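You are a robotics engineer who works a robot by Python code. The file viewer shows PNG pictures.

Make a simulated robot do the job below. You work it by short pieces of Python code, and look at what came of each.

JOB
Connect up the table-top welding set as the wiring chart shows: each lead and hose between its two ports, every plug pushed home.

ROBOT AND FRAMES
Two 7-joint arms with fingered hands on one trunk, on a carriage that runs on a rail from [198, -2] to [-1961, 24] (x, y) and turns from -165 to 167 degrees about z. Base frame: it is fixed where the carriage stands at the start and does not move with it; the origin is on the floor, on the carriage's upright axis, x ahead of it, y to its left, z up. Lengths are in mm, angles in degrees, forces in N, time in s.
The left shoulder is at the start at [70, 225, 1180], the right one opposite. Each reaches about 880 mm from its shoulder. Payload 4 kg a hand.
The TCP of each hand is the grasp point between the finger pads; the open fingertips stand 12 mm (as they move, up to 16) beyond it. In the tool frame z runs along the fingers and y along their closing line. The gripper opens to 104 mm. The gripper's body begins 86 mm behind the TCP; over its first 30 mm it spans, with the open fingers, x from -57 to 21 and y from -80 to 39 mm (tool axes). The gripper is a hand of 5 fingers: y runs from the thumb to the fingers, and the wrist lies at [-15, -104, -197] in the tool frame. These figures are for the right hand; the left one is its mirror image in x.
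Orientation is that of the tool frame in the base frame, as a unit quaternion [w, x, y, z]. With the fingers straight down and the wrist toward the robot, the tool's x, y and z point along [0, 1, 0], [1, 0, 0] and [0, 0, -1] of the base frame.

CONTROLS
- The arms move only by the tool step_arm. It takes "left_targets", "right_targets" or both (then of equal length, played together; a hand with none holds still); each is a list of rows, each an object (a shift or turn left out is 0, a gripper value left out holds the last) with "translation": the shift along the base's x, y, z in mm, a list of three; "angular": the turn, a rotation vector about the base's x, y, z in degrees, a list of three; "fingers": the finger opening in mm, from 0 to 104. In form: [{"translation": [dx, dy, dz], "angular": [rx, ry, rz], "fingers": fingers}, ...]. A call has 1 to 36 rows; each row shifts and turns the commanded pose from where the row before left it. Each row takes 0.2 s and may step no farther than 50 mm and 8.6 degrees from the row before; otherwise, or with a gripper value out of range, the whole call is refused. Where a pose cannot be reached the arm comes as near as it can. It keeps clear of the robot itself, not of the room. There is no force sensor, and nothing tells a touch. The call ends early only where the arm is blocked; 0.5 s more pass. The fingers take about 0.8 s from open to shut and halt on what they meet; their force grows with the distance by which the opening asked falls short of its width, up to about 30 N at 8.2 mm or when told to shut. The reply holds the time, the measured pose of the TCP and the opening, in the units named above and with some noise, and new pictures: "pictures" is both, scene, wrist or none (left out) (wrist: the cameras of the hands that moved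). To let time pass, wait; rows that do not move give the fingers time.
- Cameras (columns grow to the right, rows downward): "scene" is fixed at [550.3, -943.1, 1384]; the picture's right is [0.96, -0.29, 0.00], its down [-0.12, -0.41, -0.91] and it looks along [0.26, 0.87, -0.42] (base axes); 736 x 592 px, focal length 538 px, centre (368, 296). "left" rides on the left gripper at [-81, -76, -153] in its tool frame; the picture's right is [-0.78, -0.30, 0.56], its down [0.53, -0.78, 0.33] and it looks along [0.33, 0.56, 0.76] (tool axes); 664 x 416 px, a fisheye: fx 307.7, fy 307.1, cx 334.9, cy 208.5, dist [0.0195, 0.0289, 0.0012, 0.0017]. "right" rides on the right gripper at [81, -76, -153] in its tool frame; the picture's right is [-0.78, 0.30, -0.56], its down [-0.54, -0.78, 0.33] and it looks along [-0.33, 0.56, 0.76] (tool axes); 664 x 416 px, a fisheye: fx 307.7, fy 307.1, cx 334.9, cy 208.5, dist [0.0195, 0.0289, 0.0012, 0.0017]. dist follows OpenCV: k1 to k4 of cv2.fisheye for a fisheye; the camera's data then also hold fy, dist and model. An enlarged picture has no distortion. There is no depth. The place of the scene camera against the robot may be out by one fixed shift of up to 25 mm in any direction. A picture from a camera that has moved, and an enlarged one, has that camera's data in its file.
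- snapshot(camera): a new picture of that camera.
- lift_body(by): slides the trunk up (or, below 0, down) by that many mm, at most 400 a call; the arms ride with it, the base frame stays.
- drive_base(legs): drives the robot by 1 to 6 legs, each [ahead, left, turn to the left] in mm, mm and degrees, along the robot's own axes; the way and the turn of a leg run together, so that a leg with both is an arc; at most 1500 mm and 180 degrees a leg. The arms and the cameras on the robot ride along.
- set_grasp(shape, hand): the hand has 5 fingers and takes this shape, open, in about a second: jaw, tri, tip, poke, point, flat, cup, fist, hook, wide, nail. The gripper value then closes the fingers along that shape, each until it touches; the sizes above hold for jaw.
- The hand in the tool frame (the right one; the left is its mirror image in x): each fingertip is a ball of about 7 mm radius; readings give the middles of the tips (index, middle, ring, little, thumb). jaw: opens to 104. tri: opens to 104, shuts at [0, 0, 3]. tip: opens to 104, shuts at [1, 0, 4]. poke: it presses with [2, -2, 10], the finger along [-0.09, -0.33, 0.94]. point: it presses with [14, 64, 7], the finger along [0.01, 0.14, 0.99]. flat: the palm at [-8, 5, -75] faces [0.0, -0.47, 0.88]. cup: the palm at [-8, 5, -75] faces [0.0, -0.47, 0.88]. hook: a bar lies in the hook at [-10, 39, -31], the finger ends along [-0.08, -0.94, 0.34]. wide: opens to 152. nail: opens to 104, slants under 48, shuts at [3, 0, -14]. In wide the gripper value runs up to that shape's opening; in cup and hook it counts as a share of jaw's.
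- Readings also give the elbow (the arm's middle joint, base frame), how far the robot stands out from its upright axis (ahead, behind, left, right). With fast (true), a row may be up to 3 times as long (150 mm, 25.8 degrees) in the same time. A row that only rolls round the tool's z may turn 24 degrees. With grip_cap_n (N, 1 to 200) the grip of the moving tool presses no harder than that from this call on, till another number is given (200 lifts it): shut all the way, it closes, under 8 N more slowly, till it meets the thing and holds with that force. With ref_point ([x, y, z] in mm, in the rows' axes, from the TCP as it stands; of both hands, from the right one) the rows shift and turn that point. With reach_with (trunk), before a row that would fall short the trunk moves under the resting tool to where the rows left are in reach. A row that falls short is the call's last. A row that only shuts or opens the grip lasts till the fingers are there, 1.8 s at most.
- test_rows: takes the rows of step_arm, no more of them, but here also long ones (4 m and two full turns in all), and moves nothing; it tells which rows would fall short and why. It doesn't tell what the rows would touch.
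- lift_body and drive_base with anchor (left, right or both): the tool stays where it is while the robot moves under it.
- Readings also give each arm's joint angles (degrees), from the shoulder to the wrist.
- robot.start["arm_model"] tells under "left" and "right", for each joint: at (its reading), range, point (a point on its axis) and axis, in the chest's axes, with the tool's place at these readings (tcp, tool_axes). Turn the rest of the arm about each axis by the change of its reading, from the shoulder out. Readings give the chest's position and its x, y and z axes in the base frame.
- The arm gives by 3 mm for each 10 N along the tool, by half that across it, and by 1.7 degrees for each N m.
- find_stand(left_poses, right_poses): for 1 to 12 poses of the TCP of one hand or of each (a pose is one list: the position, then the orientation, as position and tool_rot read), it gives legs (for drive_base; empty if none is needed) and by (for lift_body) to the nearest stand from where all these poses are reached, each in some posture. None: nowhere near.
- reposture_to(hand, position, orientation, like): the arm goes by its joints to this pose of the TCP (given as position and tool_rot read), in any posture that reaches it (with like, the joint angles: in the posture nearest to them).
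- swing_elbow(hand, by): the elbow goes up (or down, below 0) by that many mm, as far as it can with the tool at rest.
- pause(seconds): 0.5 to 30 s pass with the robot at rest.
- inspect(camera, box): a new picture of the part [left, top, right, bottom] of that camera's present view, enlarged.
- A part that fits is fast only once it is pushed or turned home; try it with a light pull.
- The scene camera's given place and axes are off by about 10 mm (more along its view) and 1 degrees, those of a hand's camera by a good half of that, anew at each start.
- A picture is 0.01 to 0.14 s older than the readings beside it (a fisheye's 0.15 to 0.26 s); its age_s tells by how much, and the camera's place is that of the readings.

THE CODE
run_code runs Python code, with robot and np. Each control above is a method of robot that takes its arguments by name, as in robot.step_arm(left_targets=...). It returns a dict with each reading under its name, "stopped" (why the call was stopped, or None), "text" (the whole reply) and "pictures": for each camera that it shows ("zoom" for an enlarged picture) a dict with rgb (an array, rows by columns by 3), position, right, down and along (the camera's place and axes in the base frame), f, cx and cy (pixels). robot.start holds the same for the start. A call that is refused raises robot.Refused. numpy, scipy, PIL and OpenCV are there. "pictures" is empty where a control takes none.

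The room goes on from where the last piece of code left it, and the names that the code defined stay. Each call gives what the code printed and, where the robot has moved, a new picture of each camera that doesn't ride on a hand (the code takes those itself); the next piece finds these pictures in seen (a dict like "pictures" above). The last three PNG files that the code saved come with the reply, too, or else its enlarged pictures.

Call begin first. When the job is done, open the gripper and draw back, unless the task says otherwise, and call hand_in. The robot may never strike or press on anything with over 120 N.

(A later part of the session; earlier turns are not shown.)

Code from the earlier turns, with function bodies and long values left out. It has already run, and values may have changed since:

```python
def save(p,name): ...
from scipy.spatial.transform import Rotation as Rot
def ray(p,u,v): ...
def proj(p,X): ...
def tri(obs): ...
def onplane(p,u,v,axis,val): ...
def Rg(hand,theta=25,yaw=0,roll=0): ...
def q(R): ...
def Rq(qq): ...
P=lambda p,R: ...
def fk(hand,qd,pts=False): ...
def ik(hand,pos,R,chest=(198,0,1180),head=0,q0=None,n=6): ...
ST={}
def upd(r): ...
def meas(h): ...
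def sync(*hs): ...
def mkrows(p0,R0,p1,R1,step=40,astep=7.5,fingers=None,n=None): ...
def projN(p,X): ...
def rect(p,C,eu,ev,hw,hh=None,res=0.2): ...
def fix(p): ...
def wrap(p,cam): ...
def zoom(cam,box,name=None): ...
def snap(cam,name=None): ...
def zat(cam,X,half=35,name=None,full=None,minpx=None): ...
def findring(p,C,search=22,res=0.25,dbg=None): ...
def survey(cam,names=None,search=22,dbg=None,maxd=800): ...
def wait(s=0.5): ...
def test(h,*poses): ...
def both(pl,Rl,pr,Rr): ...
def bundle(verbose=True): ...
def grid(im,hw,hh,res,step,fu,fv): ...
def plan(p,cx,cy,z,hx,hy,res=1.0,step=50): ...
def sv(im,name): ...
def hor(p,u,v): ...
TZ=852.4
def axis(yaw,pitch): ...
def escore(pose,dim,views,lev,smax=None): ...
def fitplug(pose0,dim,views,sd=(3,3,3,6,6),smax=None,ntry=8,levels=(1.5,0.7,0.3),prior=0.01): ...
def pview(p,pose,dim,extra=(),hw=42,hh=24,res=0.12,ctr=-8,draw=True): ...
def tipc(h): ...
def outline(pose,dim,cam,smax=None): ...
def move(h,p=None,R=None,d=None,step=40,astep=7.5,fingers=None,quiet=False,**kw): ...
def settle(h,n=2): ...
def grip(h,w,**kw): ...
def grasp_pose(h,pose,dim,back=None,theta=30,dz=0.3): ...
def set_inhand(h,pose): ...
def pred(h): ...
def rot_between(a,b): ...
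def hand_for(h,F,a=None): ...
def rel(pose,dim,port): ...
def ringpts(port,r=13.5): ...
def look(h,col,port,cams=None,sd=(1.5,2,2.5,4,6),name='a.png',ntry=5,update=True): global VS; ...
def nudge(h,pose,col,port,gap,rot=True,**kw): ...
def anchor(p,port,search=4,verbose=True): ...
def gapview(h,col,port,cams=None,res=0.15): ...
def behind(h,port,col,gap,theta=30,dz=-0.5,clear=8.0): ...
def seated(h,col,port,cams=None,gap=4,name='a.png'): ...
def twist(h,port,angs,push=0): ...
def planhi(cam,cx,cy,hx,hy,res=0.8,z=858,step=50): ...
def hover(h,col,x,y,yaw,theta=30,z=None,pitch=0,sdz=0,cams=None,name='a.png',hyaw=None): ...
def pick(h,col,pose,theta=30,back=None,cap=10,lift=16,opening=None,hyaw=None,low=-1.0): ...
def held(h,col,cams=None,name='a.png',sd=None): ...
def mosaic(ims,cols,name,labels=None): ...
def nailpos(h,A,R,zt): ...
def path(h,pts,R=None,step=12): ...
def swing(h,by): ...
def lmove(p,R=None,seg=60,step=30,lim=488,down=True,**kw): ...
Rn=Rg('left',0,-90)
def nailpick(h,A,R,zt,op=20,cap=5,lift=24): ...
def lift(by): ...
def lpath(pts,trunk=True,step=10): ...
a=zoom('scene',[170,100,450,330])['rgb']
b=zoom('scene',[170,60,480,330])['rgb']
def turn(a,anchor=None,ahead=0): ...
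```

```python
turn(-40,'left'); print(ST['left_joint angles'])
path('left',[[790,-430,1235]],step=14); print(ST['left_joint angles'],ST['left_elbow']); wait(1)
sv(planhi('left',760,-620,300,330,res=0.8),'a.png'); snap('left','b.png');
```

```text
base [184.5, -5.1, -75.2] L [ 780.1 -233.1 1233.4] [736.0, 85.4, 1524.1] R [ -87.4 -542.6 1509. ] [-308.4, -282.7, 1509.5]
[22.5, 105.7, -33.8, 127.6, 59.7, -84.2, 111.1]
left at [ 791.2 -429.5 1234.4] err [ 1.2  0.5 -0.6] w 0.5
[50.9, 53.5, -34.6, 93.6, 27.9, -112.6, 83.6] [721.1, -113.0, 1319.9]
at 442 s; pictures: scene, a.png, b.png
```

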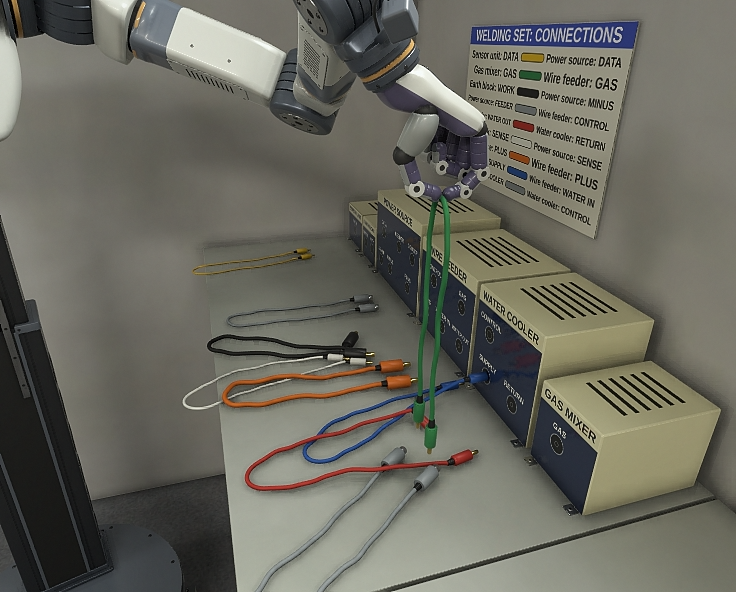

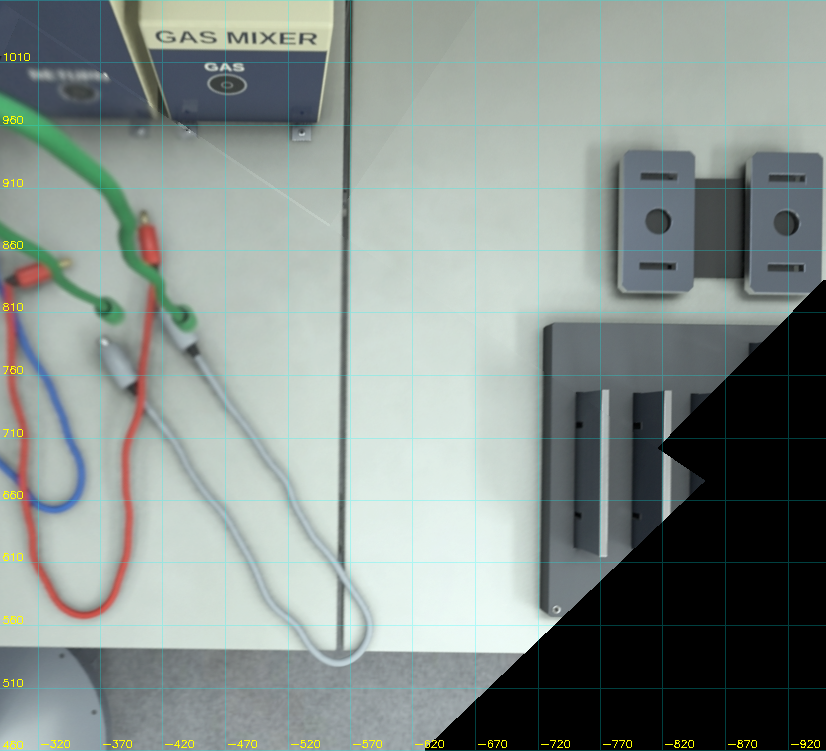

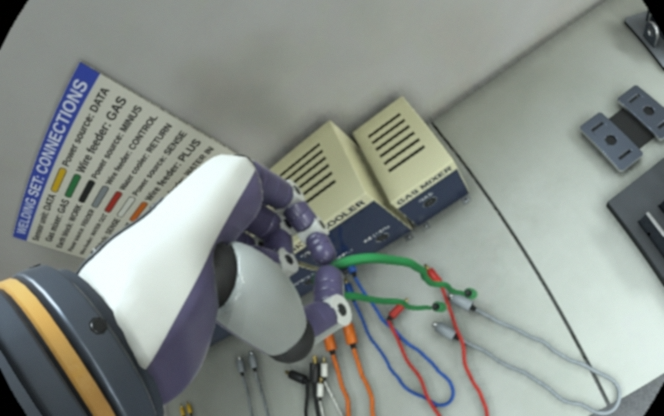

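```python
turn(-18,'left'); print(ST['left_joint angles'])
Rn2=Rg('left',0,-90+12)
print(test('left',([890,-545,1235],Rn2),([790,-585,1130],Rn2),([680,-620,1020],Rn2),([600,-650,856],Rn2)))
move('left',[890,-545,1235],Rn2,step=12,astep=2); wait(3); print(ST['left_joint angles'],ST['left_elbow'])
ZS=zat('scene',[905,-520,930],70); ZL=zat('left',[905,-520,930],70); mosaic([ZS['rgb'],ZL['rgb']],2,'b.png')
```

```text
base [183.7, -2.4, -93.4] L [ 792.3 -429.6 1235.3] [740.4, -100.2, 1501.8] R [-239.9 -433.2 1508.5] [-370.9, -118.8, 1512.1]
[17.1, 102.0, -28.3, 105.5, 62.4, -86.2, 107.7]
left hand would fall short: row 4 (row 4: the arm is stretched; short by 59.0 mm and 0.0 degrees; the last pose is in reach with the trunk moved by -200.0 mm; with reach_with the robot looks for a place from which the rows are in reach)
left at [ 888.7 -544.4 1234.8] err [-1.3  0.6 -0.2] [-0.   0.2  0.3] w 0.0  
[55.9, 60.6, -27.5, 56.2, 20.2, -101.0, 78.5] [689.6, -255.2, 1360.6]
at 455 s; pictures: scene, b.png
```

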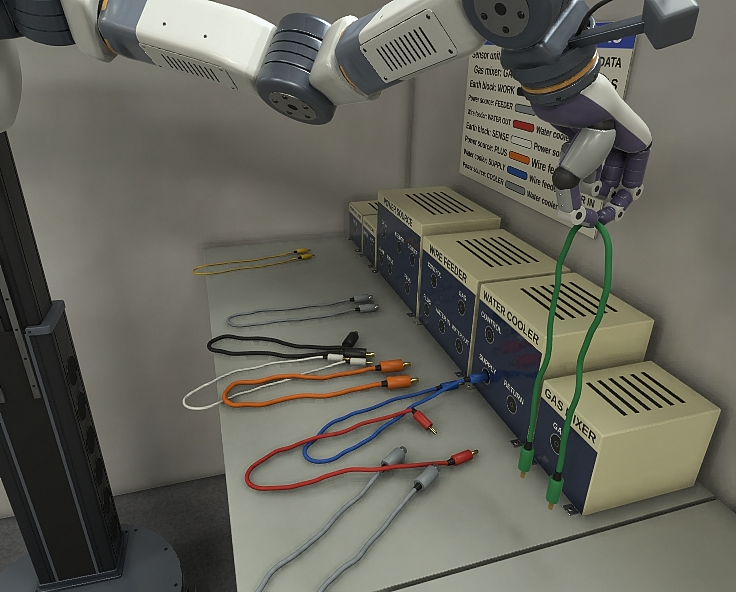

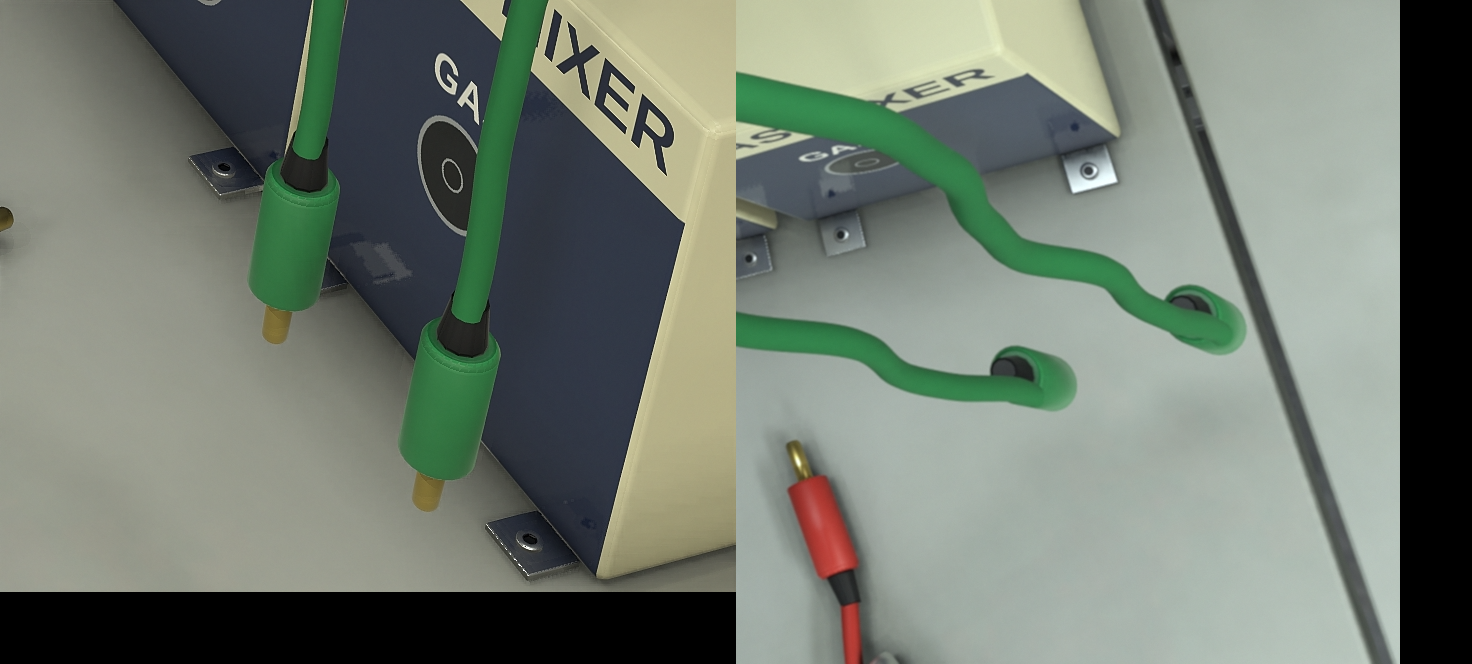

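```python
a=tri([(ZS,306,148),(ZL,269,368)]); b=tri([(ZS,466,308),(ZL,452,305)]); print(a,b)
tz=tipc('left').mean(0); L=np.linalg.norm(tz-(a[0]+b[0])/2); print('L',L,tz)
def laypath(p0,zrear,L,l,ang,zend=858,extra=10):
    "p0: TCP now; zrear: height of the hanging plugs' rear; l: plug length; lay towards -axis(ang)"
    d=-axis(ang,0); zt=p0[2]-(zrear-l-TZ); top=zt-l+8; pts=[[p0[0],p0[1],zt+4]]
    pts.append(np.r_[(p0+d*0.9*l)[:2],zt-0.3*l]); pts.append(np.r_[(p0+d*(l+25))[:2],zt-0.62*l]); pts.append(np.r_[(p0+d*(l+65))[:2],top-2])
    for t in (25,38,52,66,78):
        t=np.radians(t); pts.append(np.r_[(p0+d*(l+(L+extra)*np.sin(t)))[:2],top-L+L*np.cos(t)+4])
    pts.append(np.r_[(p0+d*(l+L+extra))[:2],zend]); return np.array(pts)
pts=laypath(meas('left')[0],(a[0][2]+b[0][2])/2,L,54,21); print(pts)
```

```text
(array([ 882.5, -520.5,  976.7]), [0.4, 0.4]) (array([ 887.6, -568.3,  975. ]), [0.9, 0.9])
L 273.6383044429343 [ 886.5 -547.8 1249.5]
[[ 888.8 -543.9 1169.5]
 [ 843.4 -561.3 1149.3]
 [ 815.  -572.2 1132. ]
 [ 777.7 -586.5 1117.5]
 [ 726.5 -606.2 1097.8]
 [ 675.4 -625.8 1065.4]
 [ 629.7 -643.4 1018.3]
 [ 596.5 -656.1  961.1]
 [ 579.4 -662.7  906.7]
 [ 573.6 -664.9  858. ]]
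at 455 s; pictures: none, as the robot has not moved
```

```python
pts+=[6,22,0]; move('left',d=[6,22,0],step=6); wait(2)
path('left',pts[:5],step=10); a=zoom('scene',[330,280,736,592])['rgb']
upd(robot.lift_body(by=-190,anchor='left')); print(meas('left')[0],ST['left_joint angles'],ST['left_elbow'])
print(test('left',*[(p,Rn2) for p in pts[5:]]))
sv(a,'a.png')
```

```text
left at [ 895.8 -521.9 1234.8] err [ 1.   0.  -0.1] [-0.1 -0.1  0. ] w 0.0  
left at [ 730.4 -586.1 1096.1] err [-2.1 -1.9 -1.7] w 0.0
[ 730.3 -585.7 1096.4] [81.2, 60.5, -68.2, 72.8, 44.9, -115.3, 103.9] [680.8, -281.8, 1229.9]
every row is in reach
at 472 s; pictures: scene, a.png
```

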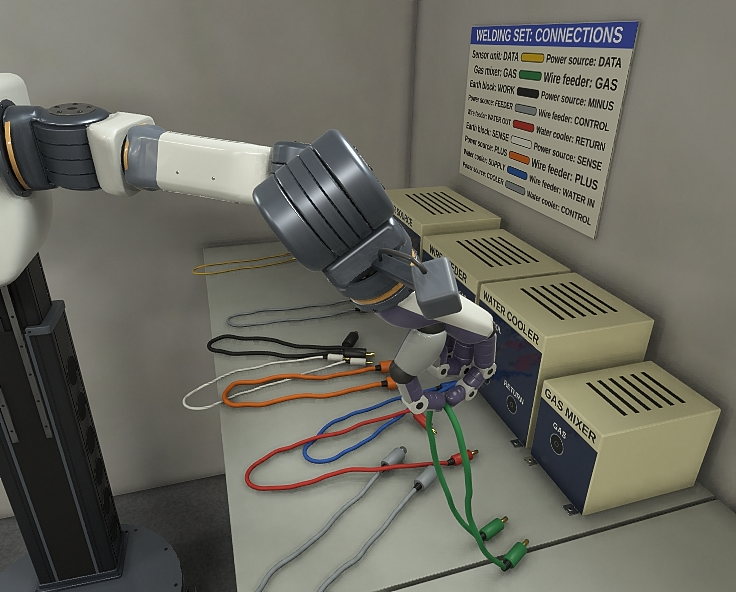

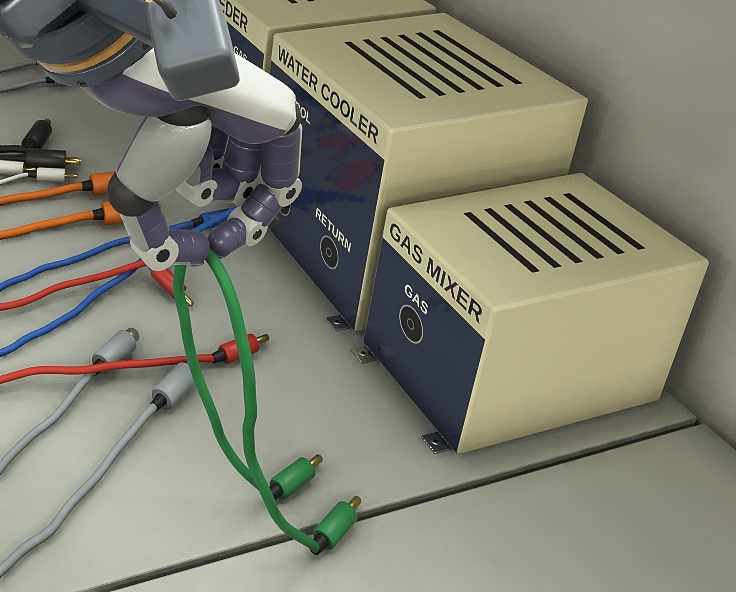

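```python
path('left',pts[5:],step=12); wait(); grip('left',24); wait(); move('left',d=[0,0,80],step=15)
move('left',[700,-500,1080],Rn); wait()
sv(planhi('left',720,-560,240,220,res=0.6),'a.png'); print(ST['left_joint angles'],ST['left_elbow'])
```

```text
left at [ 580.5 -640.8  857.6] err [ 0.9  2.1 -0.4] w 0.0
width 23.7 [[-2.5, 18.8, -12.5], [-1.0, -20.1, -15.1]]
left at [ 580.  -638.9  937.8] err [-0.6  1.9  0.3] [0. 0. 0.] w 23.7  
left at [ 700.9 -503.1 1082.7] err [ 0.9 -3.1  2.7] [-0.2 -0.2 -0.2] w 23.7  
[74.0, 76.8, -66.5, 102.3, 52.4, -113.2, 107.7] [724.3, -195.8, 1232.9]
at 484 s; pictures: scene, a.png
```

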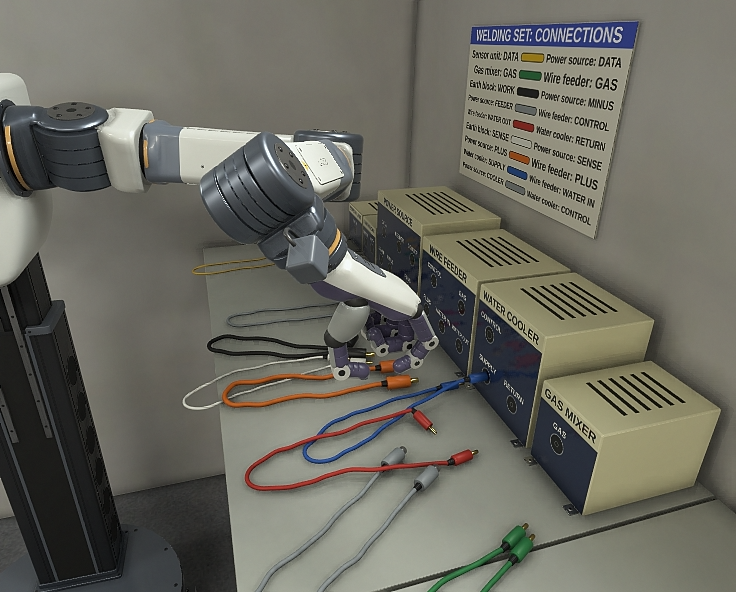

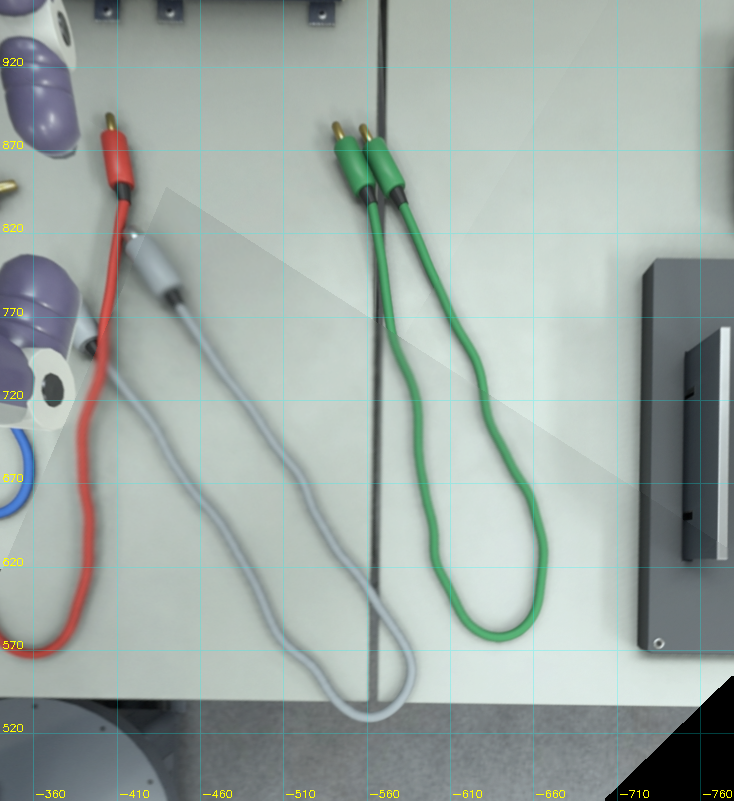

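```python
def relpose(x,y,z,R):
    bx,by,hd=ST['robot x, y, heading']; H=Rot.from_euler('z',hd,degrees=True); return H.apply([x,y,0])+[bx,by,z],H*R
p,R=relpose(500,150,1060,Rn); move('left',p,R); print(ST['left_elbow'],ST['left_joint angles']); swing('left',-150)
turn(93.4); turn(0,ahead=-110); print(ST['left_joint angles'])
```

```text
left at [ 301.3 -510.8 1057.5] err [-2.5 -0.4 -2.5] [ 0.1 -0.5 -0. ] w 23.7  
[631.3, -335.2, 1201.2] [78.1, 47.5, -74.6, 126.4, 51.6, -91.0, 73.6]
elbow [548.5, -321.7, 1046.1] [45.7, 29.8, -35.7, 126.5, 31.9, -112.4, 49.2]
base [185.6, -3.3, 1.0] L [ 682.   152.2 1058.3] [473.2, 387.4, 1048.2] R [ 645.3 -395.8 1319.6] [342.5, -547.9, 1315.0]
base [75.4, 1.1, 0.9] L [ 571.2  152.9 1059.1] [363.2, 386.2, 1049.3] R [ 530.6 -394.7 1320.1] [231.9, -546.1, 1318.9]
[45.9, 29.9, -36.0, 126.5, 31.9, -112.4, 49.3]
at 495 s; pictures: scene
```

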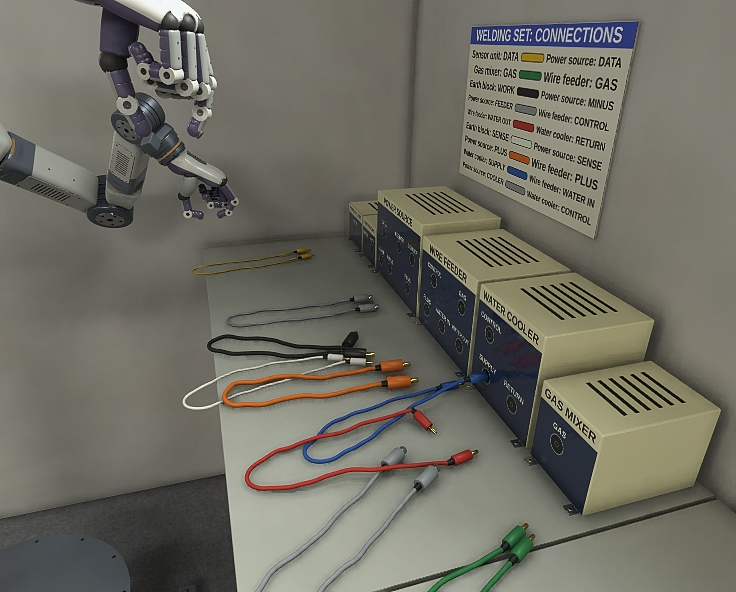

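```python
A=np.array([536,12,TZ]); Rb=Rg('left',0,-90-8)
lmove(nailpos('left',A,Rb,TZ+70),Rb); settle('left'); print(ST['left_joint angles'])
z=zat('left',A+[10,0,5],70); sv(plan(z,550,10,857,60,60,res=0.2,step=10),'a.png'); sv(planhi('left',680,-80,200,180,res=0.6),'b.png')
```

```text
left at [537.1  13.1 909.6] elbow [347.2, 333.4, 1000.1]
[39.2, 20.8, -63.3, 118.0, 13.7, -95.5, 59.8]
at 499 s; pictures: scene, a.png, b.png
```

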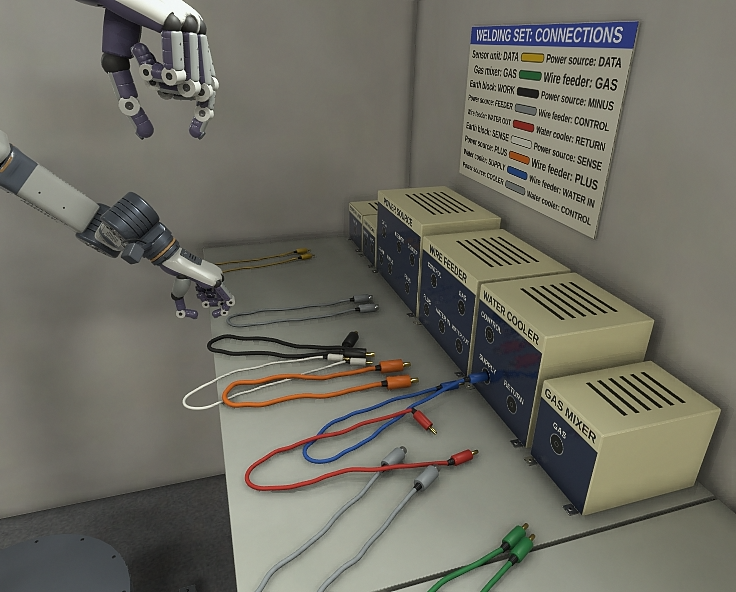

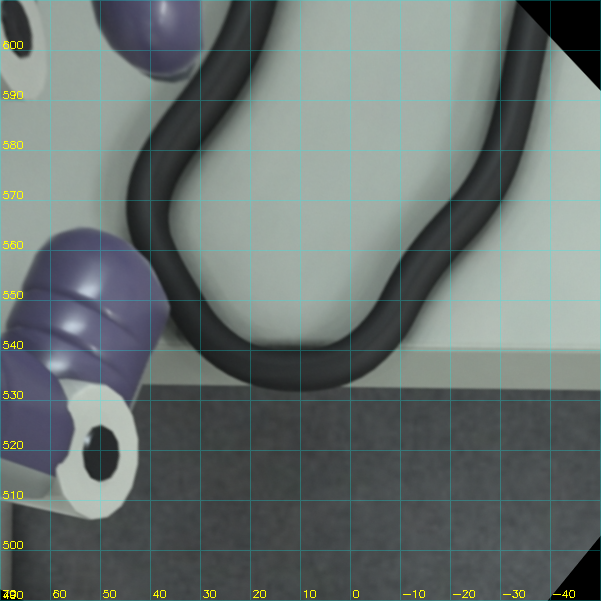

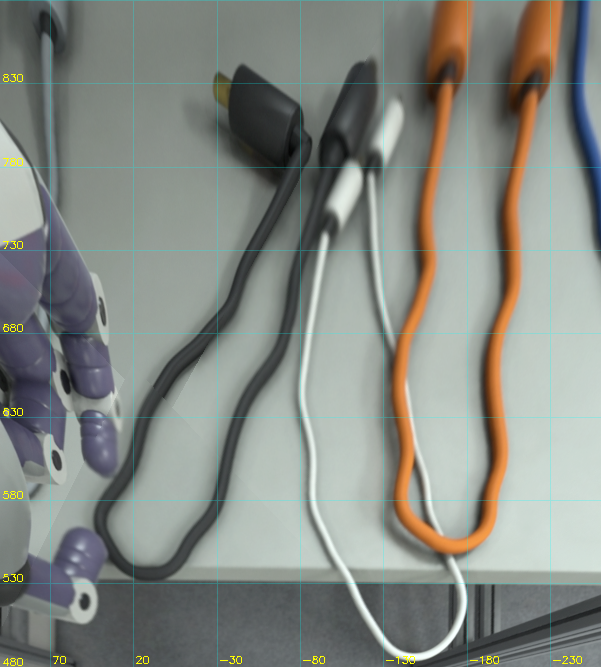

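```python
nailpick('left',[539,11],Rb,TZ+5.0,op=20)
```

```text
err [-0.9 -0.4  0.3] [[554.6   7.  857.4]
 [520.2  13.5 858. ]]
width 2.4 [[-4.3, 7.0, -13.4], [-1.9, -12.7, -14.9]]
1.8
1.2 [[545.1  10.3 881.6]
 [526.5  15.3 881.9]]
at 509 s; pictures: scene, a.png, b.png
```

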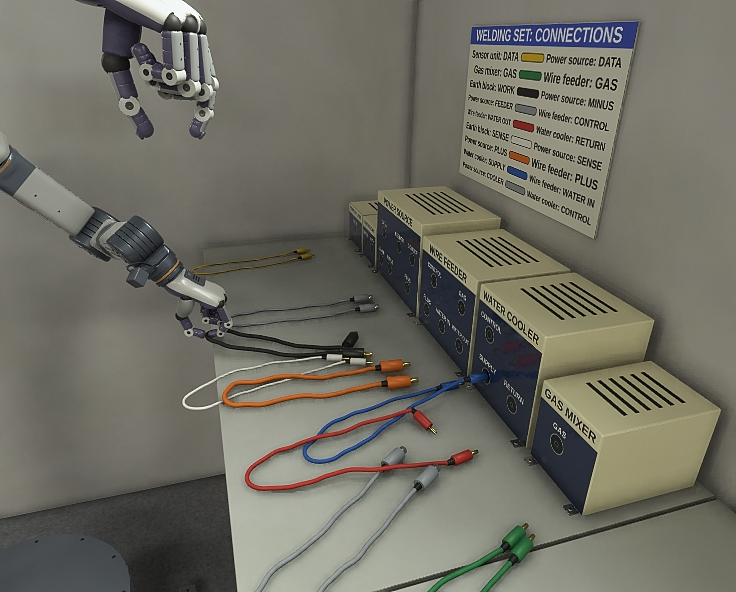

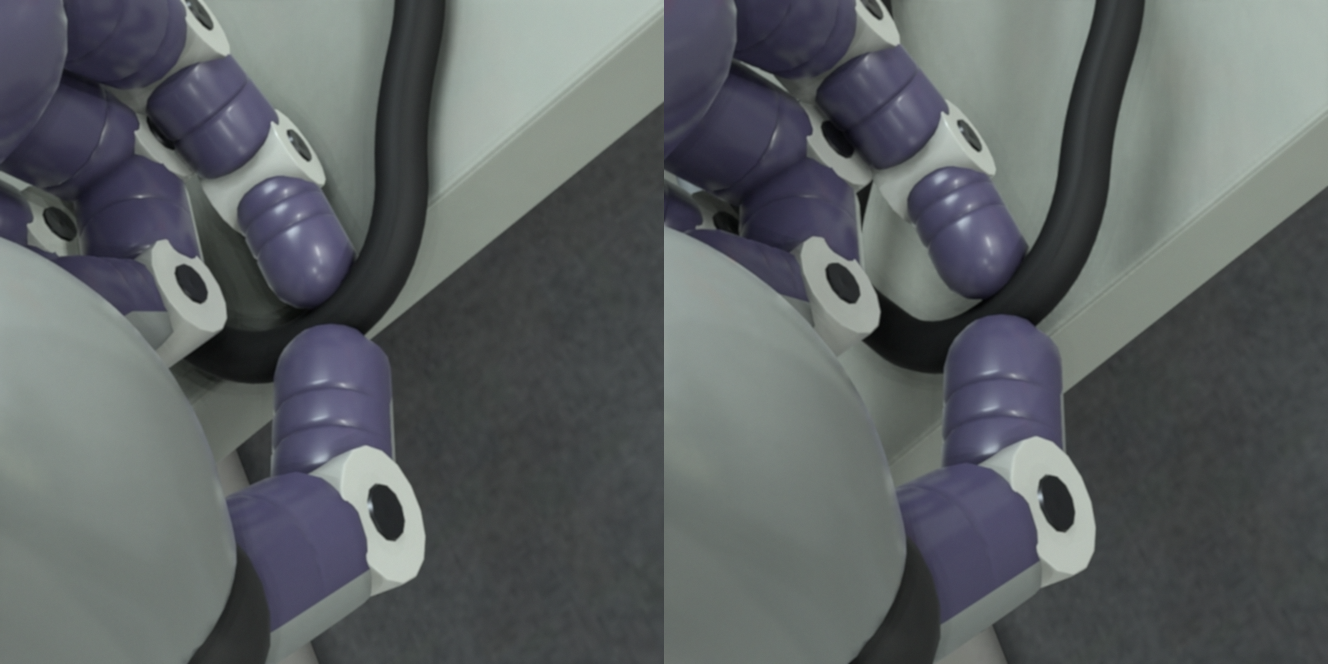

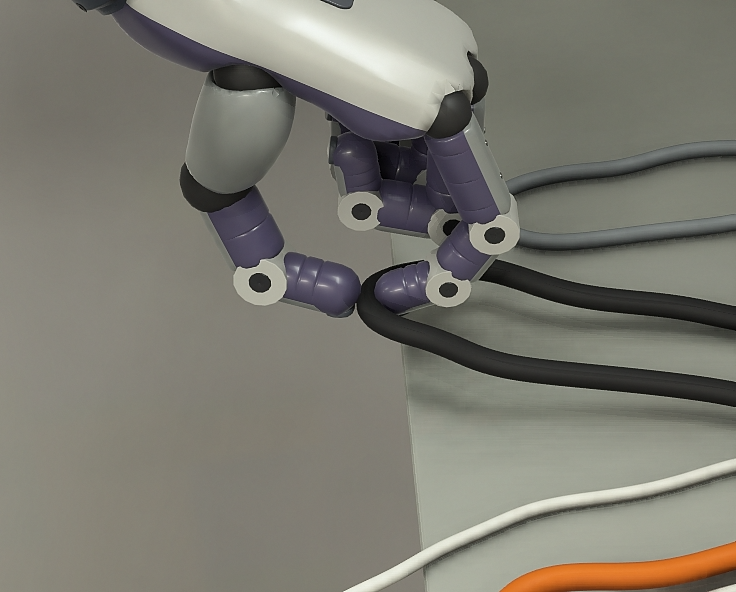

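```python
move('left',d=[-52,18,-8],step=6); settle('left'); print(tipc('left'))
dz=TZ+6-tipc('left').mean(0)[2]; move('left',d=[0,0,dz],step=4); grip('left',16); wait()
a=zat('scene',tipc('left').mean(0),60)['rgb']
move('left',d=[-2,0,-9],step=4); wait(); print(tipc('left')); b=zat('scene',tipc('left').mean(0),60)['rgb']
mosaic([a,b],2,'a.png'); zat('left',tipc('left').mean(0),45,'b.png');
```

```text
left at [487.2  32.6 860.4] err [ 0.4 -1.   0.2] [-0.  -0.2  0.2] w 1.2  
[[493.3  27.1 873.6]
 [474.7  32.1 873.9]]
left at [486.7  32.5 844.5] err [-0.3  0.  -0.4] [ 0.   0.  -0.1] w 1.2  
width 16.9 [[-3.8, 15.0, -14.8], [-1.8, -15.7, -14.5]]
left at [484.   32.5 836.9] err [-0.8  0.2  1.1] [0. 0. 0.] w 16.7  
[[498.3  26.7 851.7]
 [468.2  33.2 851.4]]
at 517 s; pictures: scene, a.png, b.png
```

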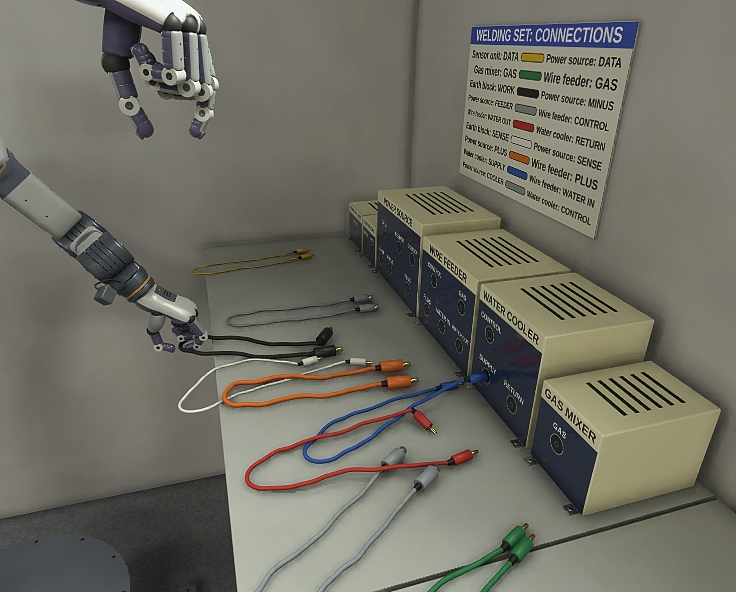

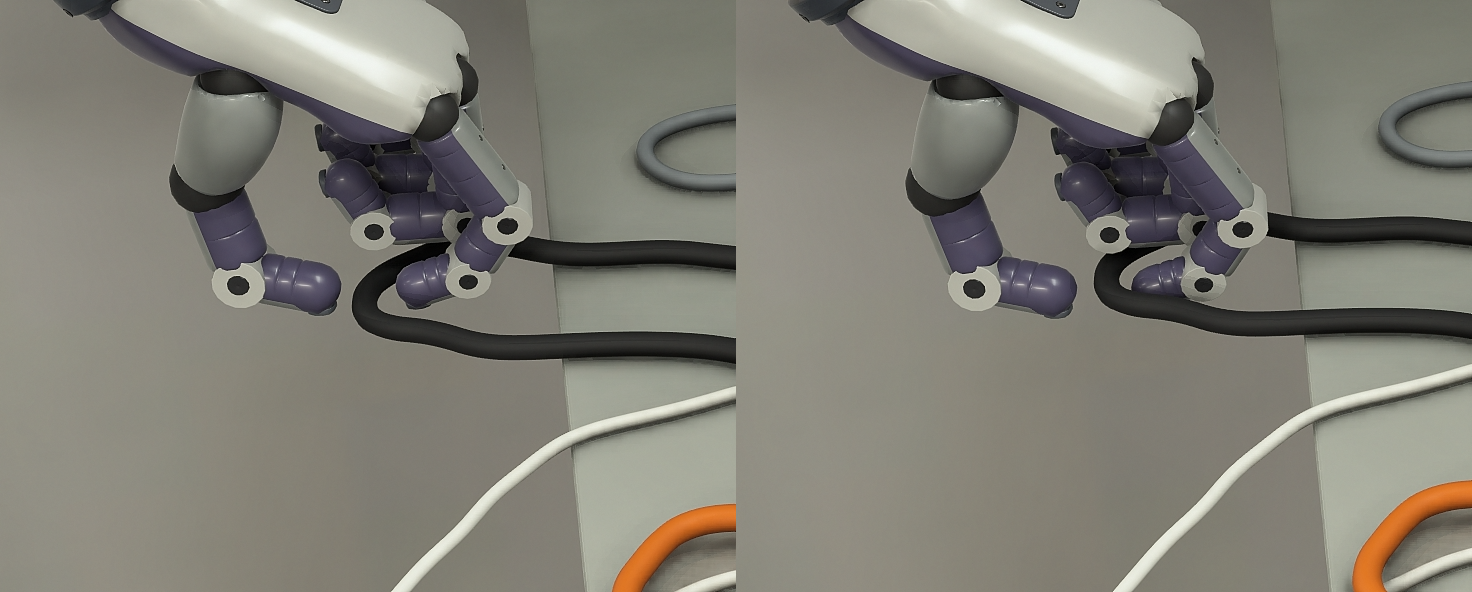

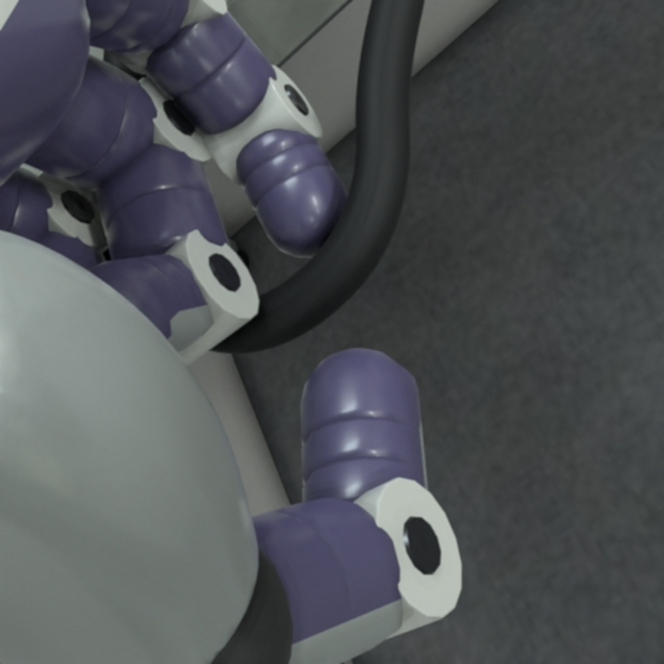

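```python
move('left',d=[2,-2,-2],step=4,quiet=True); grip('left',0,grip_cap_n=6); wait(); move('left',d=[3,0,30],step=8); wait(); print(ST['left_width'])
ims=[zat('left',tipc('left').mean(0),45)['rgb'],zat('scene',tipc('left').mean(0),60)['rgb']]; mosaic(ims,2,'a.png')
```

```text
width 2.9 [[-4.7, 6.4, -12.7], [-2.2, -13.8, -15.9]]
left at [489.5  29.9 863.7] err [ 0.8 -2.6  1. ] [0. 0. 0.] w 2.8  
2.8
at 521 s; pictures: scene, a.png
```

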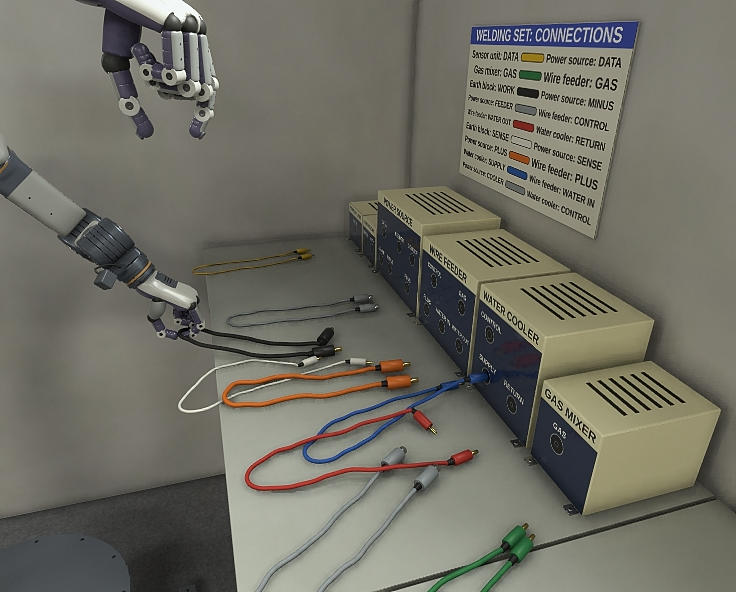

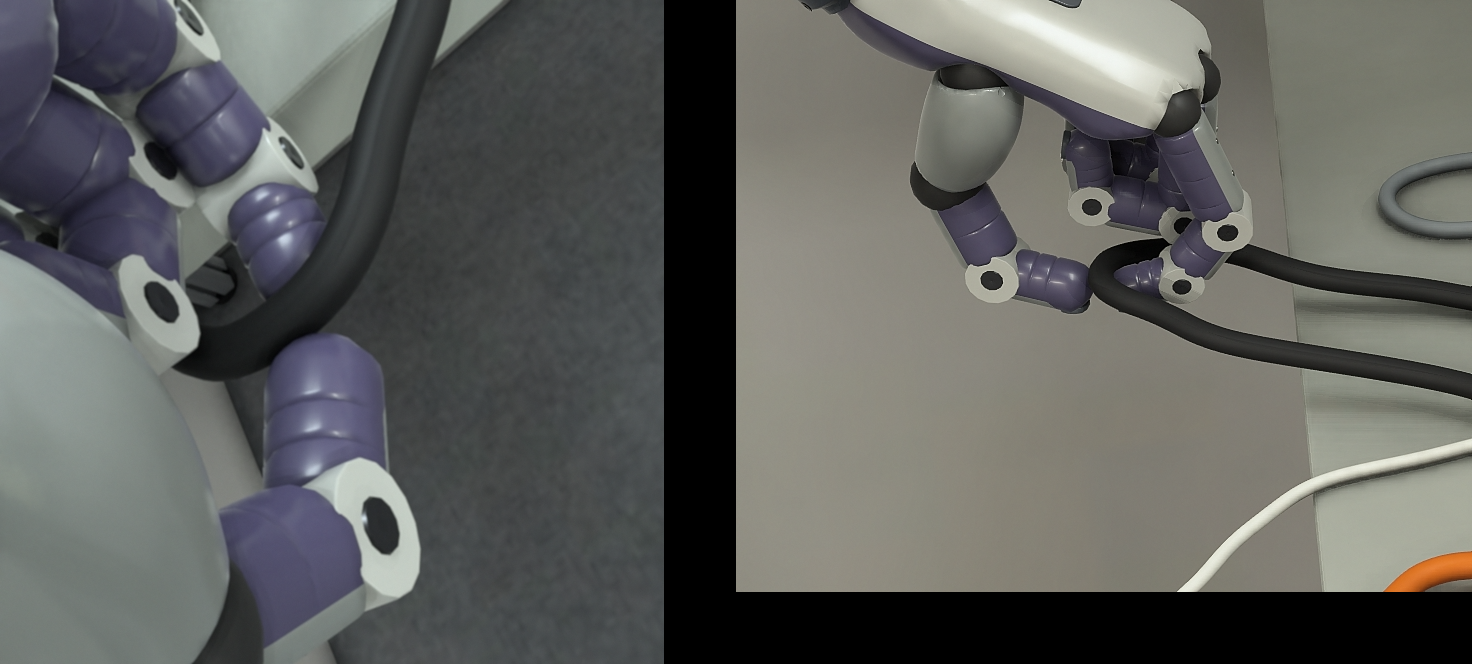

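```python
lift(80); lmove(meas('left')[0]+[30,0,0],step=12); lift(55); lmove(meas('left')[0]+[40,0,0],step=12); lift(50); lmove(meas('left')[0]+[70,0,35],step=12); lmove([700,20,1125],step=12); lmove([710,20,1200],step=12)
wait(); a=zoom('scene',[170,60,480,400])['rgb']
turn(-1,'left',ahead=118); lmove([800,255,1200],Rn,step=14); lmove([915,255,1200],step=10); wait(3)
ZS=zat('scene',[915,255,930],70); ZL=zat('left',[915,255,930],70); mosaic([ZS['rgb'],ZL['rgb']],2,'b.png'); sv(a,'a.png')
```

```text
chest [74.2, -1.2, 1323.7]
left at [518.9  33.  944.1] elbow [323.1, 357.0, 1066.8]
chest [73.3, -0.2, 1381.3]
left at [558.8  32.3 999.1] elbow [333.5, 350.1, 1130.9]
chest [74.9, -0.7, 1431.6]
left at [ 628.7   31.2 1084.3] elbow [374.1, 334.9, 1206.3]
left at [ 700.8   21.4 1124. ] elbow [412.2, 297.2, 1241.3]
left at [ 709.2   19.5 1200.3] elbow [435.9, 290.1, 1276.4]
base [192.9, -1.5, -0.2] L [ 709.1   18.  1201.2] [528.9, 321.2, 1244.7] R [ 643.8 -404.1 1504.6] [339.8, -552.0, 1500.9]
left at [ 798.2  255.3 1199.5] elbow [460.1, 452.2, 1273.9]
left at [ 914.4  255.7 1200.8] elbow [528.3, 387.2, 1299.6]
at 556 s; pictures: scene, b.png, a.png
```

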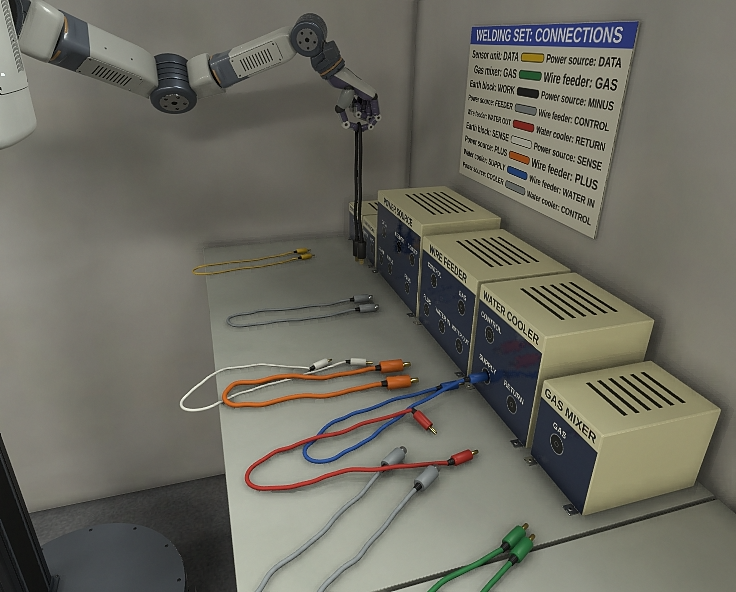

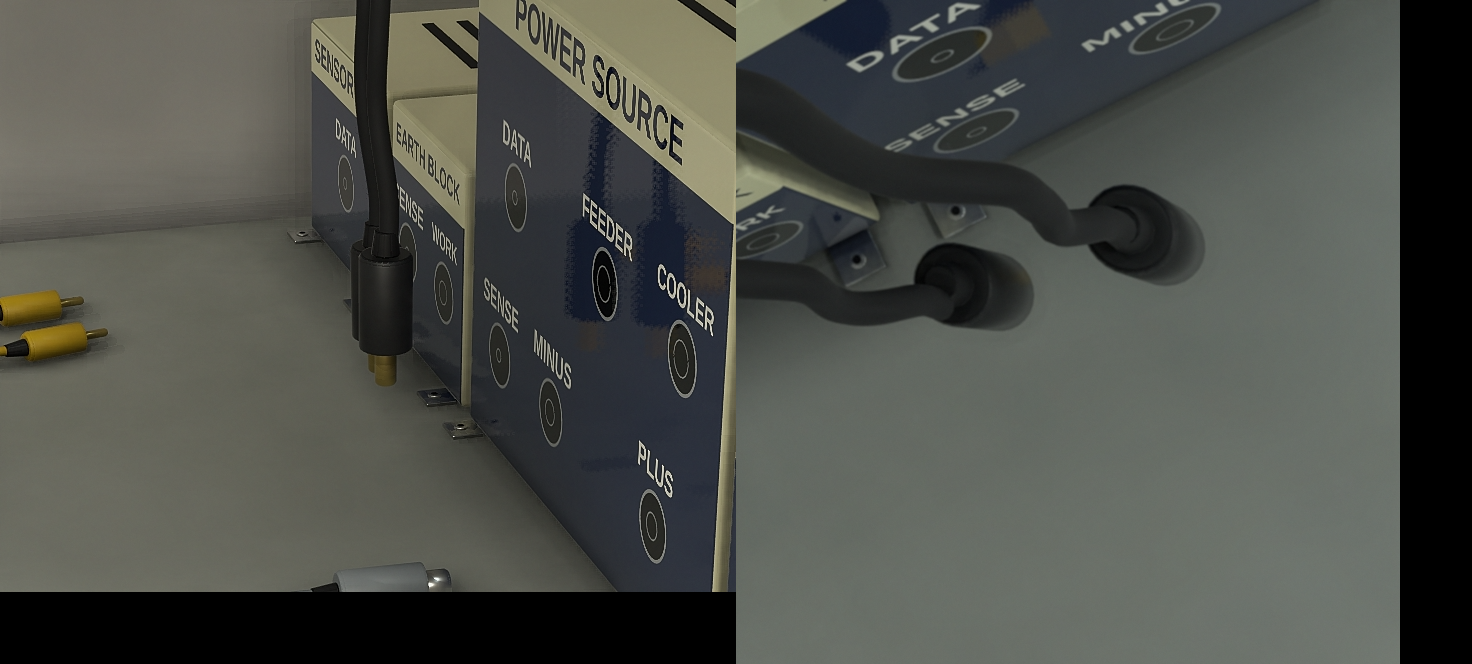

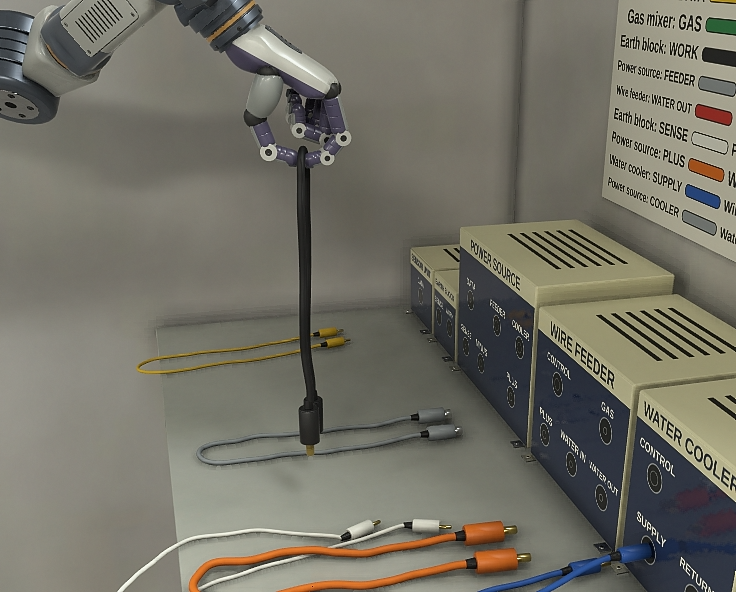

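```python
a=tri([(ZS,386,232),(ZL,375,222)]); print(a); tz=tipc('left').mean(0); L=tz[2]-a[0][2]; print(L)
pts=laypath(meas('left')[0],a[0][2],L,68,0,zend=856,extra=14); print(pts)
path('left',pts[:5],step=10); A1=zoom('scene',[200,130,480,350])['rgb']; print(ST['left_elbow'])
lpath(pts[5:],step=12); wait(); grip('left',26); wait(); move('left',d=[0,0,70],step=15)
lmove([720,330,1150],step=40); lift(-150); wait()
sv(planhi('left',750,230,230,200,res=0.6),'a.png'); sv(A1,'b.png')
```

```text
(array([913.3, 222.4, 968.7]), [2.1, 2.1])
246.46361961100433
[[ 914.1  255.9 1156.7]
 [ 852.9  255.9 1132.3]
 [ 821.1  255.9 1110.6]
 [ 781.1  255.9 1090.7]
 [ 736.   255.9 1073.6]
 [ 685.7  255.9 1044.5]
 [ 640.9  255.9 1002. ]
 [ 608.2  255.9  950.5]
 [ 591.3  255.9  901.5]
 [ 585.6  255.9  856. ]]
left at [ 736.3  255.4 1073.8] err [ 0.3 -0.5  0.2] w 2.8
[383.0, 474.1, 1240.5]
elbow [322.9, 458.6, 1193.5] [9.9, 45.0, -25.8, 118.1, 22.6, -72.3, 39.8]
left at [586.1 255.8 853.7] elbow [222.5, 424.7, 1162.4] w 2.7
width 25.7 [[-2.5, 20.0, -14.5], [-2.8, -20.5, -15.7]]
left at [586.  253.6 925.1] err [-0.2 -2.1  1.1] [0. 0. 0.] w 25.7  
left elbow y 495.1
elbow [276.5, 426.5, 1159.6] [-1.2, 37.7, -5.7, 121.4, 24.9, -75.7, 23.7]
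left at [ 721.6  330.6 1152.4] elbow [355.6, 445.0, 1192.5]
chest [191.3, -2.0, 1284.1]
at 586 s; pictures: scene, a.png, b.png
```

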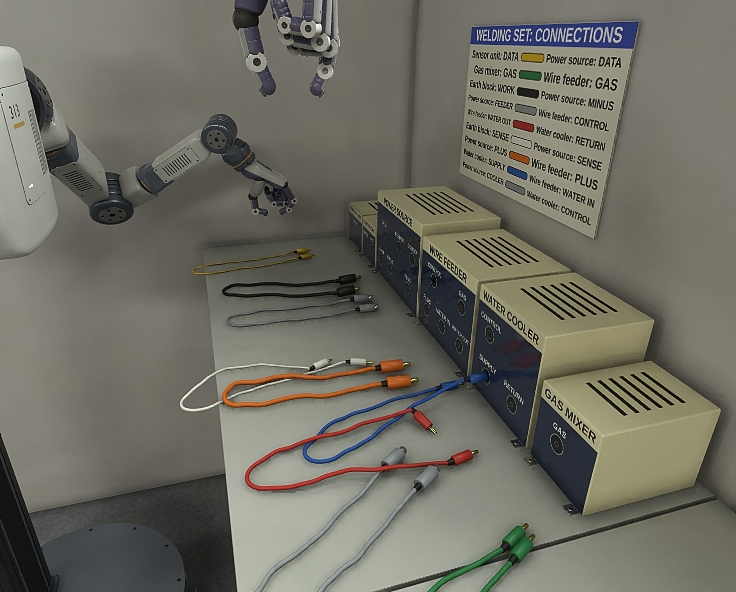

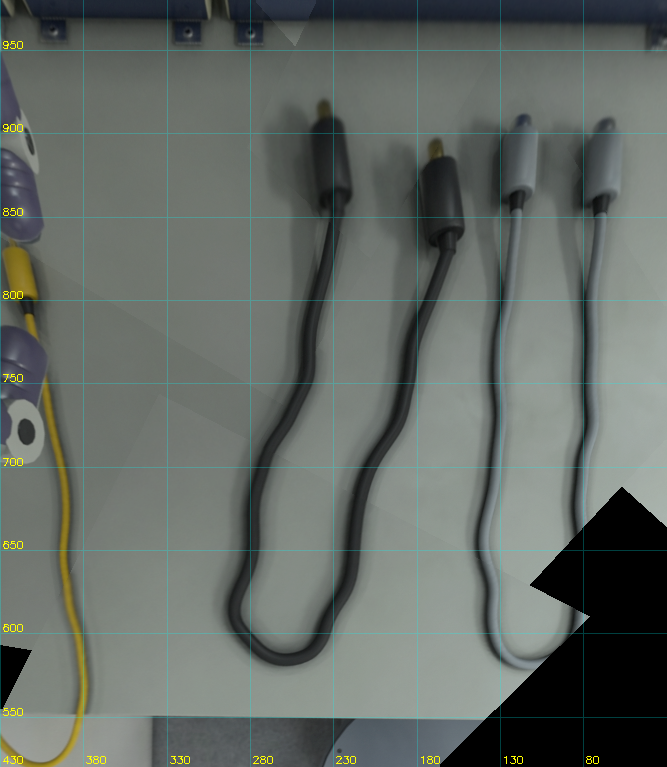

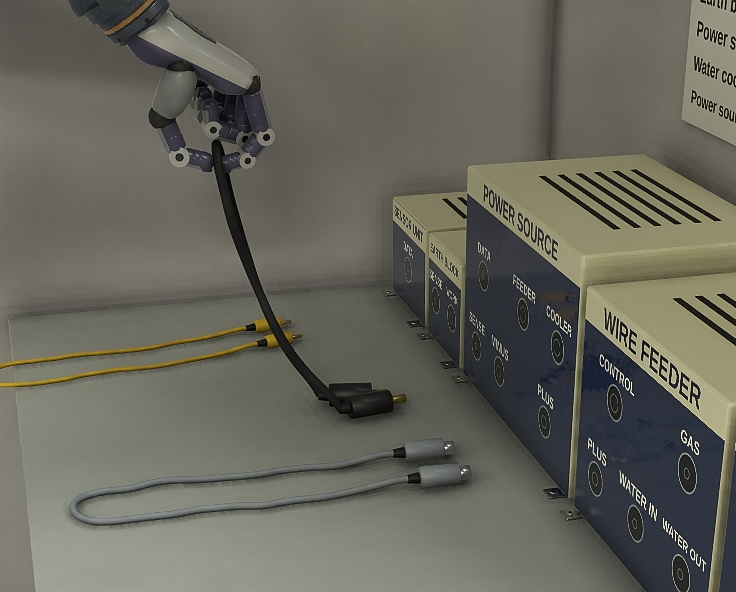

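```python
lmove([800,240,1080],Rn); lift(-100); upd(robot.set_grasp(shape='tip',hand='left')); grip('left',38)
lmove([850,236,1000],Rg('left',30,0),down=False); print(ST['left_joint angles'])
pose=hover('left','black',905,236,6,cams=['left','scene'])
```

```text
left at [ 800.   241.5 1078.8] elbow [478.3, 382.0, 1075.8]
chest [191.5, -3.5, 1182.7]
width 36.3 [[-0.3, 25.9, 2.9], [0.2, -26.8, 2.6]]
left at [848.8 236.9 999.6] elbow [518.8, 244.6, 959.4]
[45.4, 5.0, -20.2, 93.1, -27.9, -115.3, 97.3]
black [897.1 233.5 863.4   6.1   0. ] score 0.83
at 601 s; pictures: scene, a.png
```

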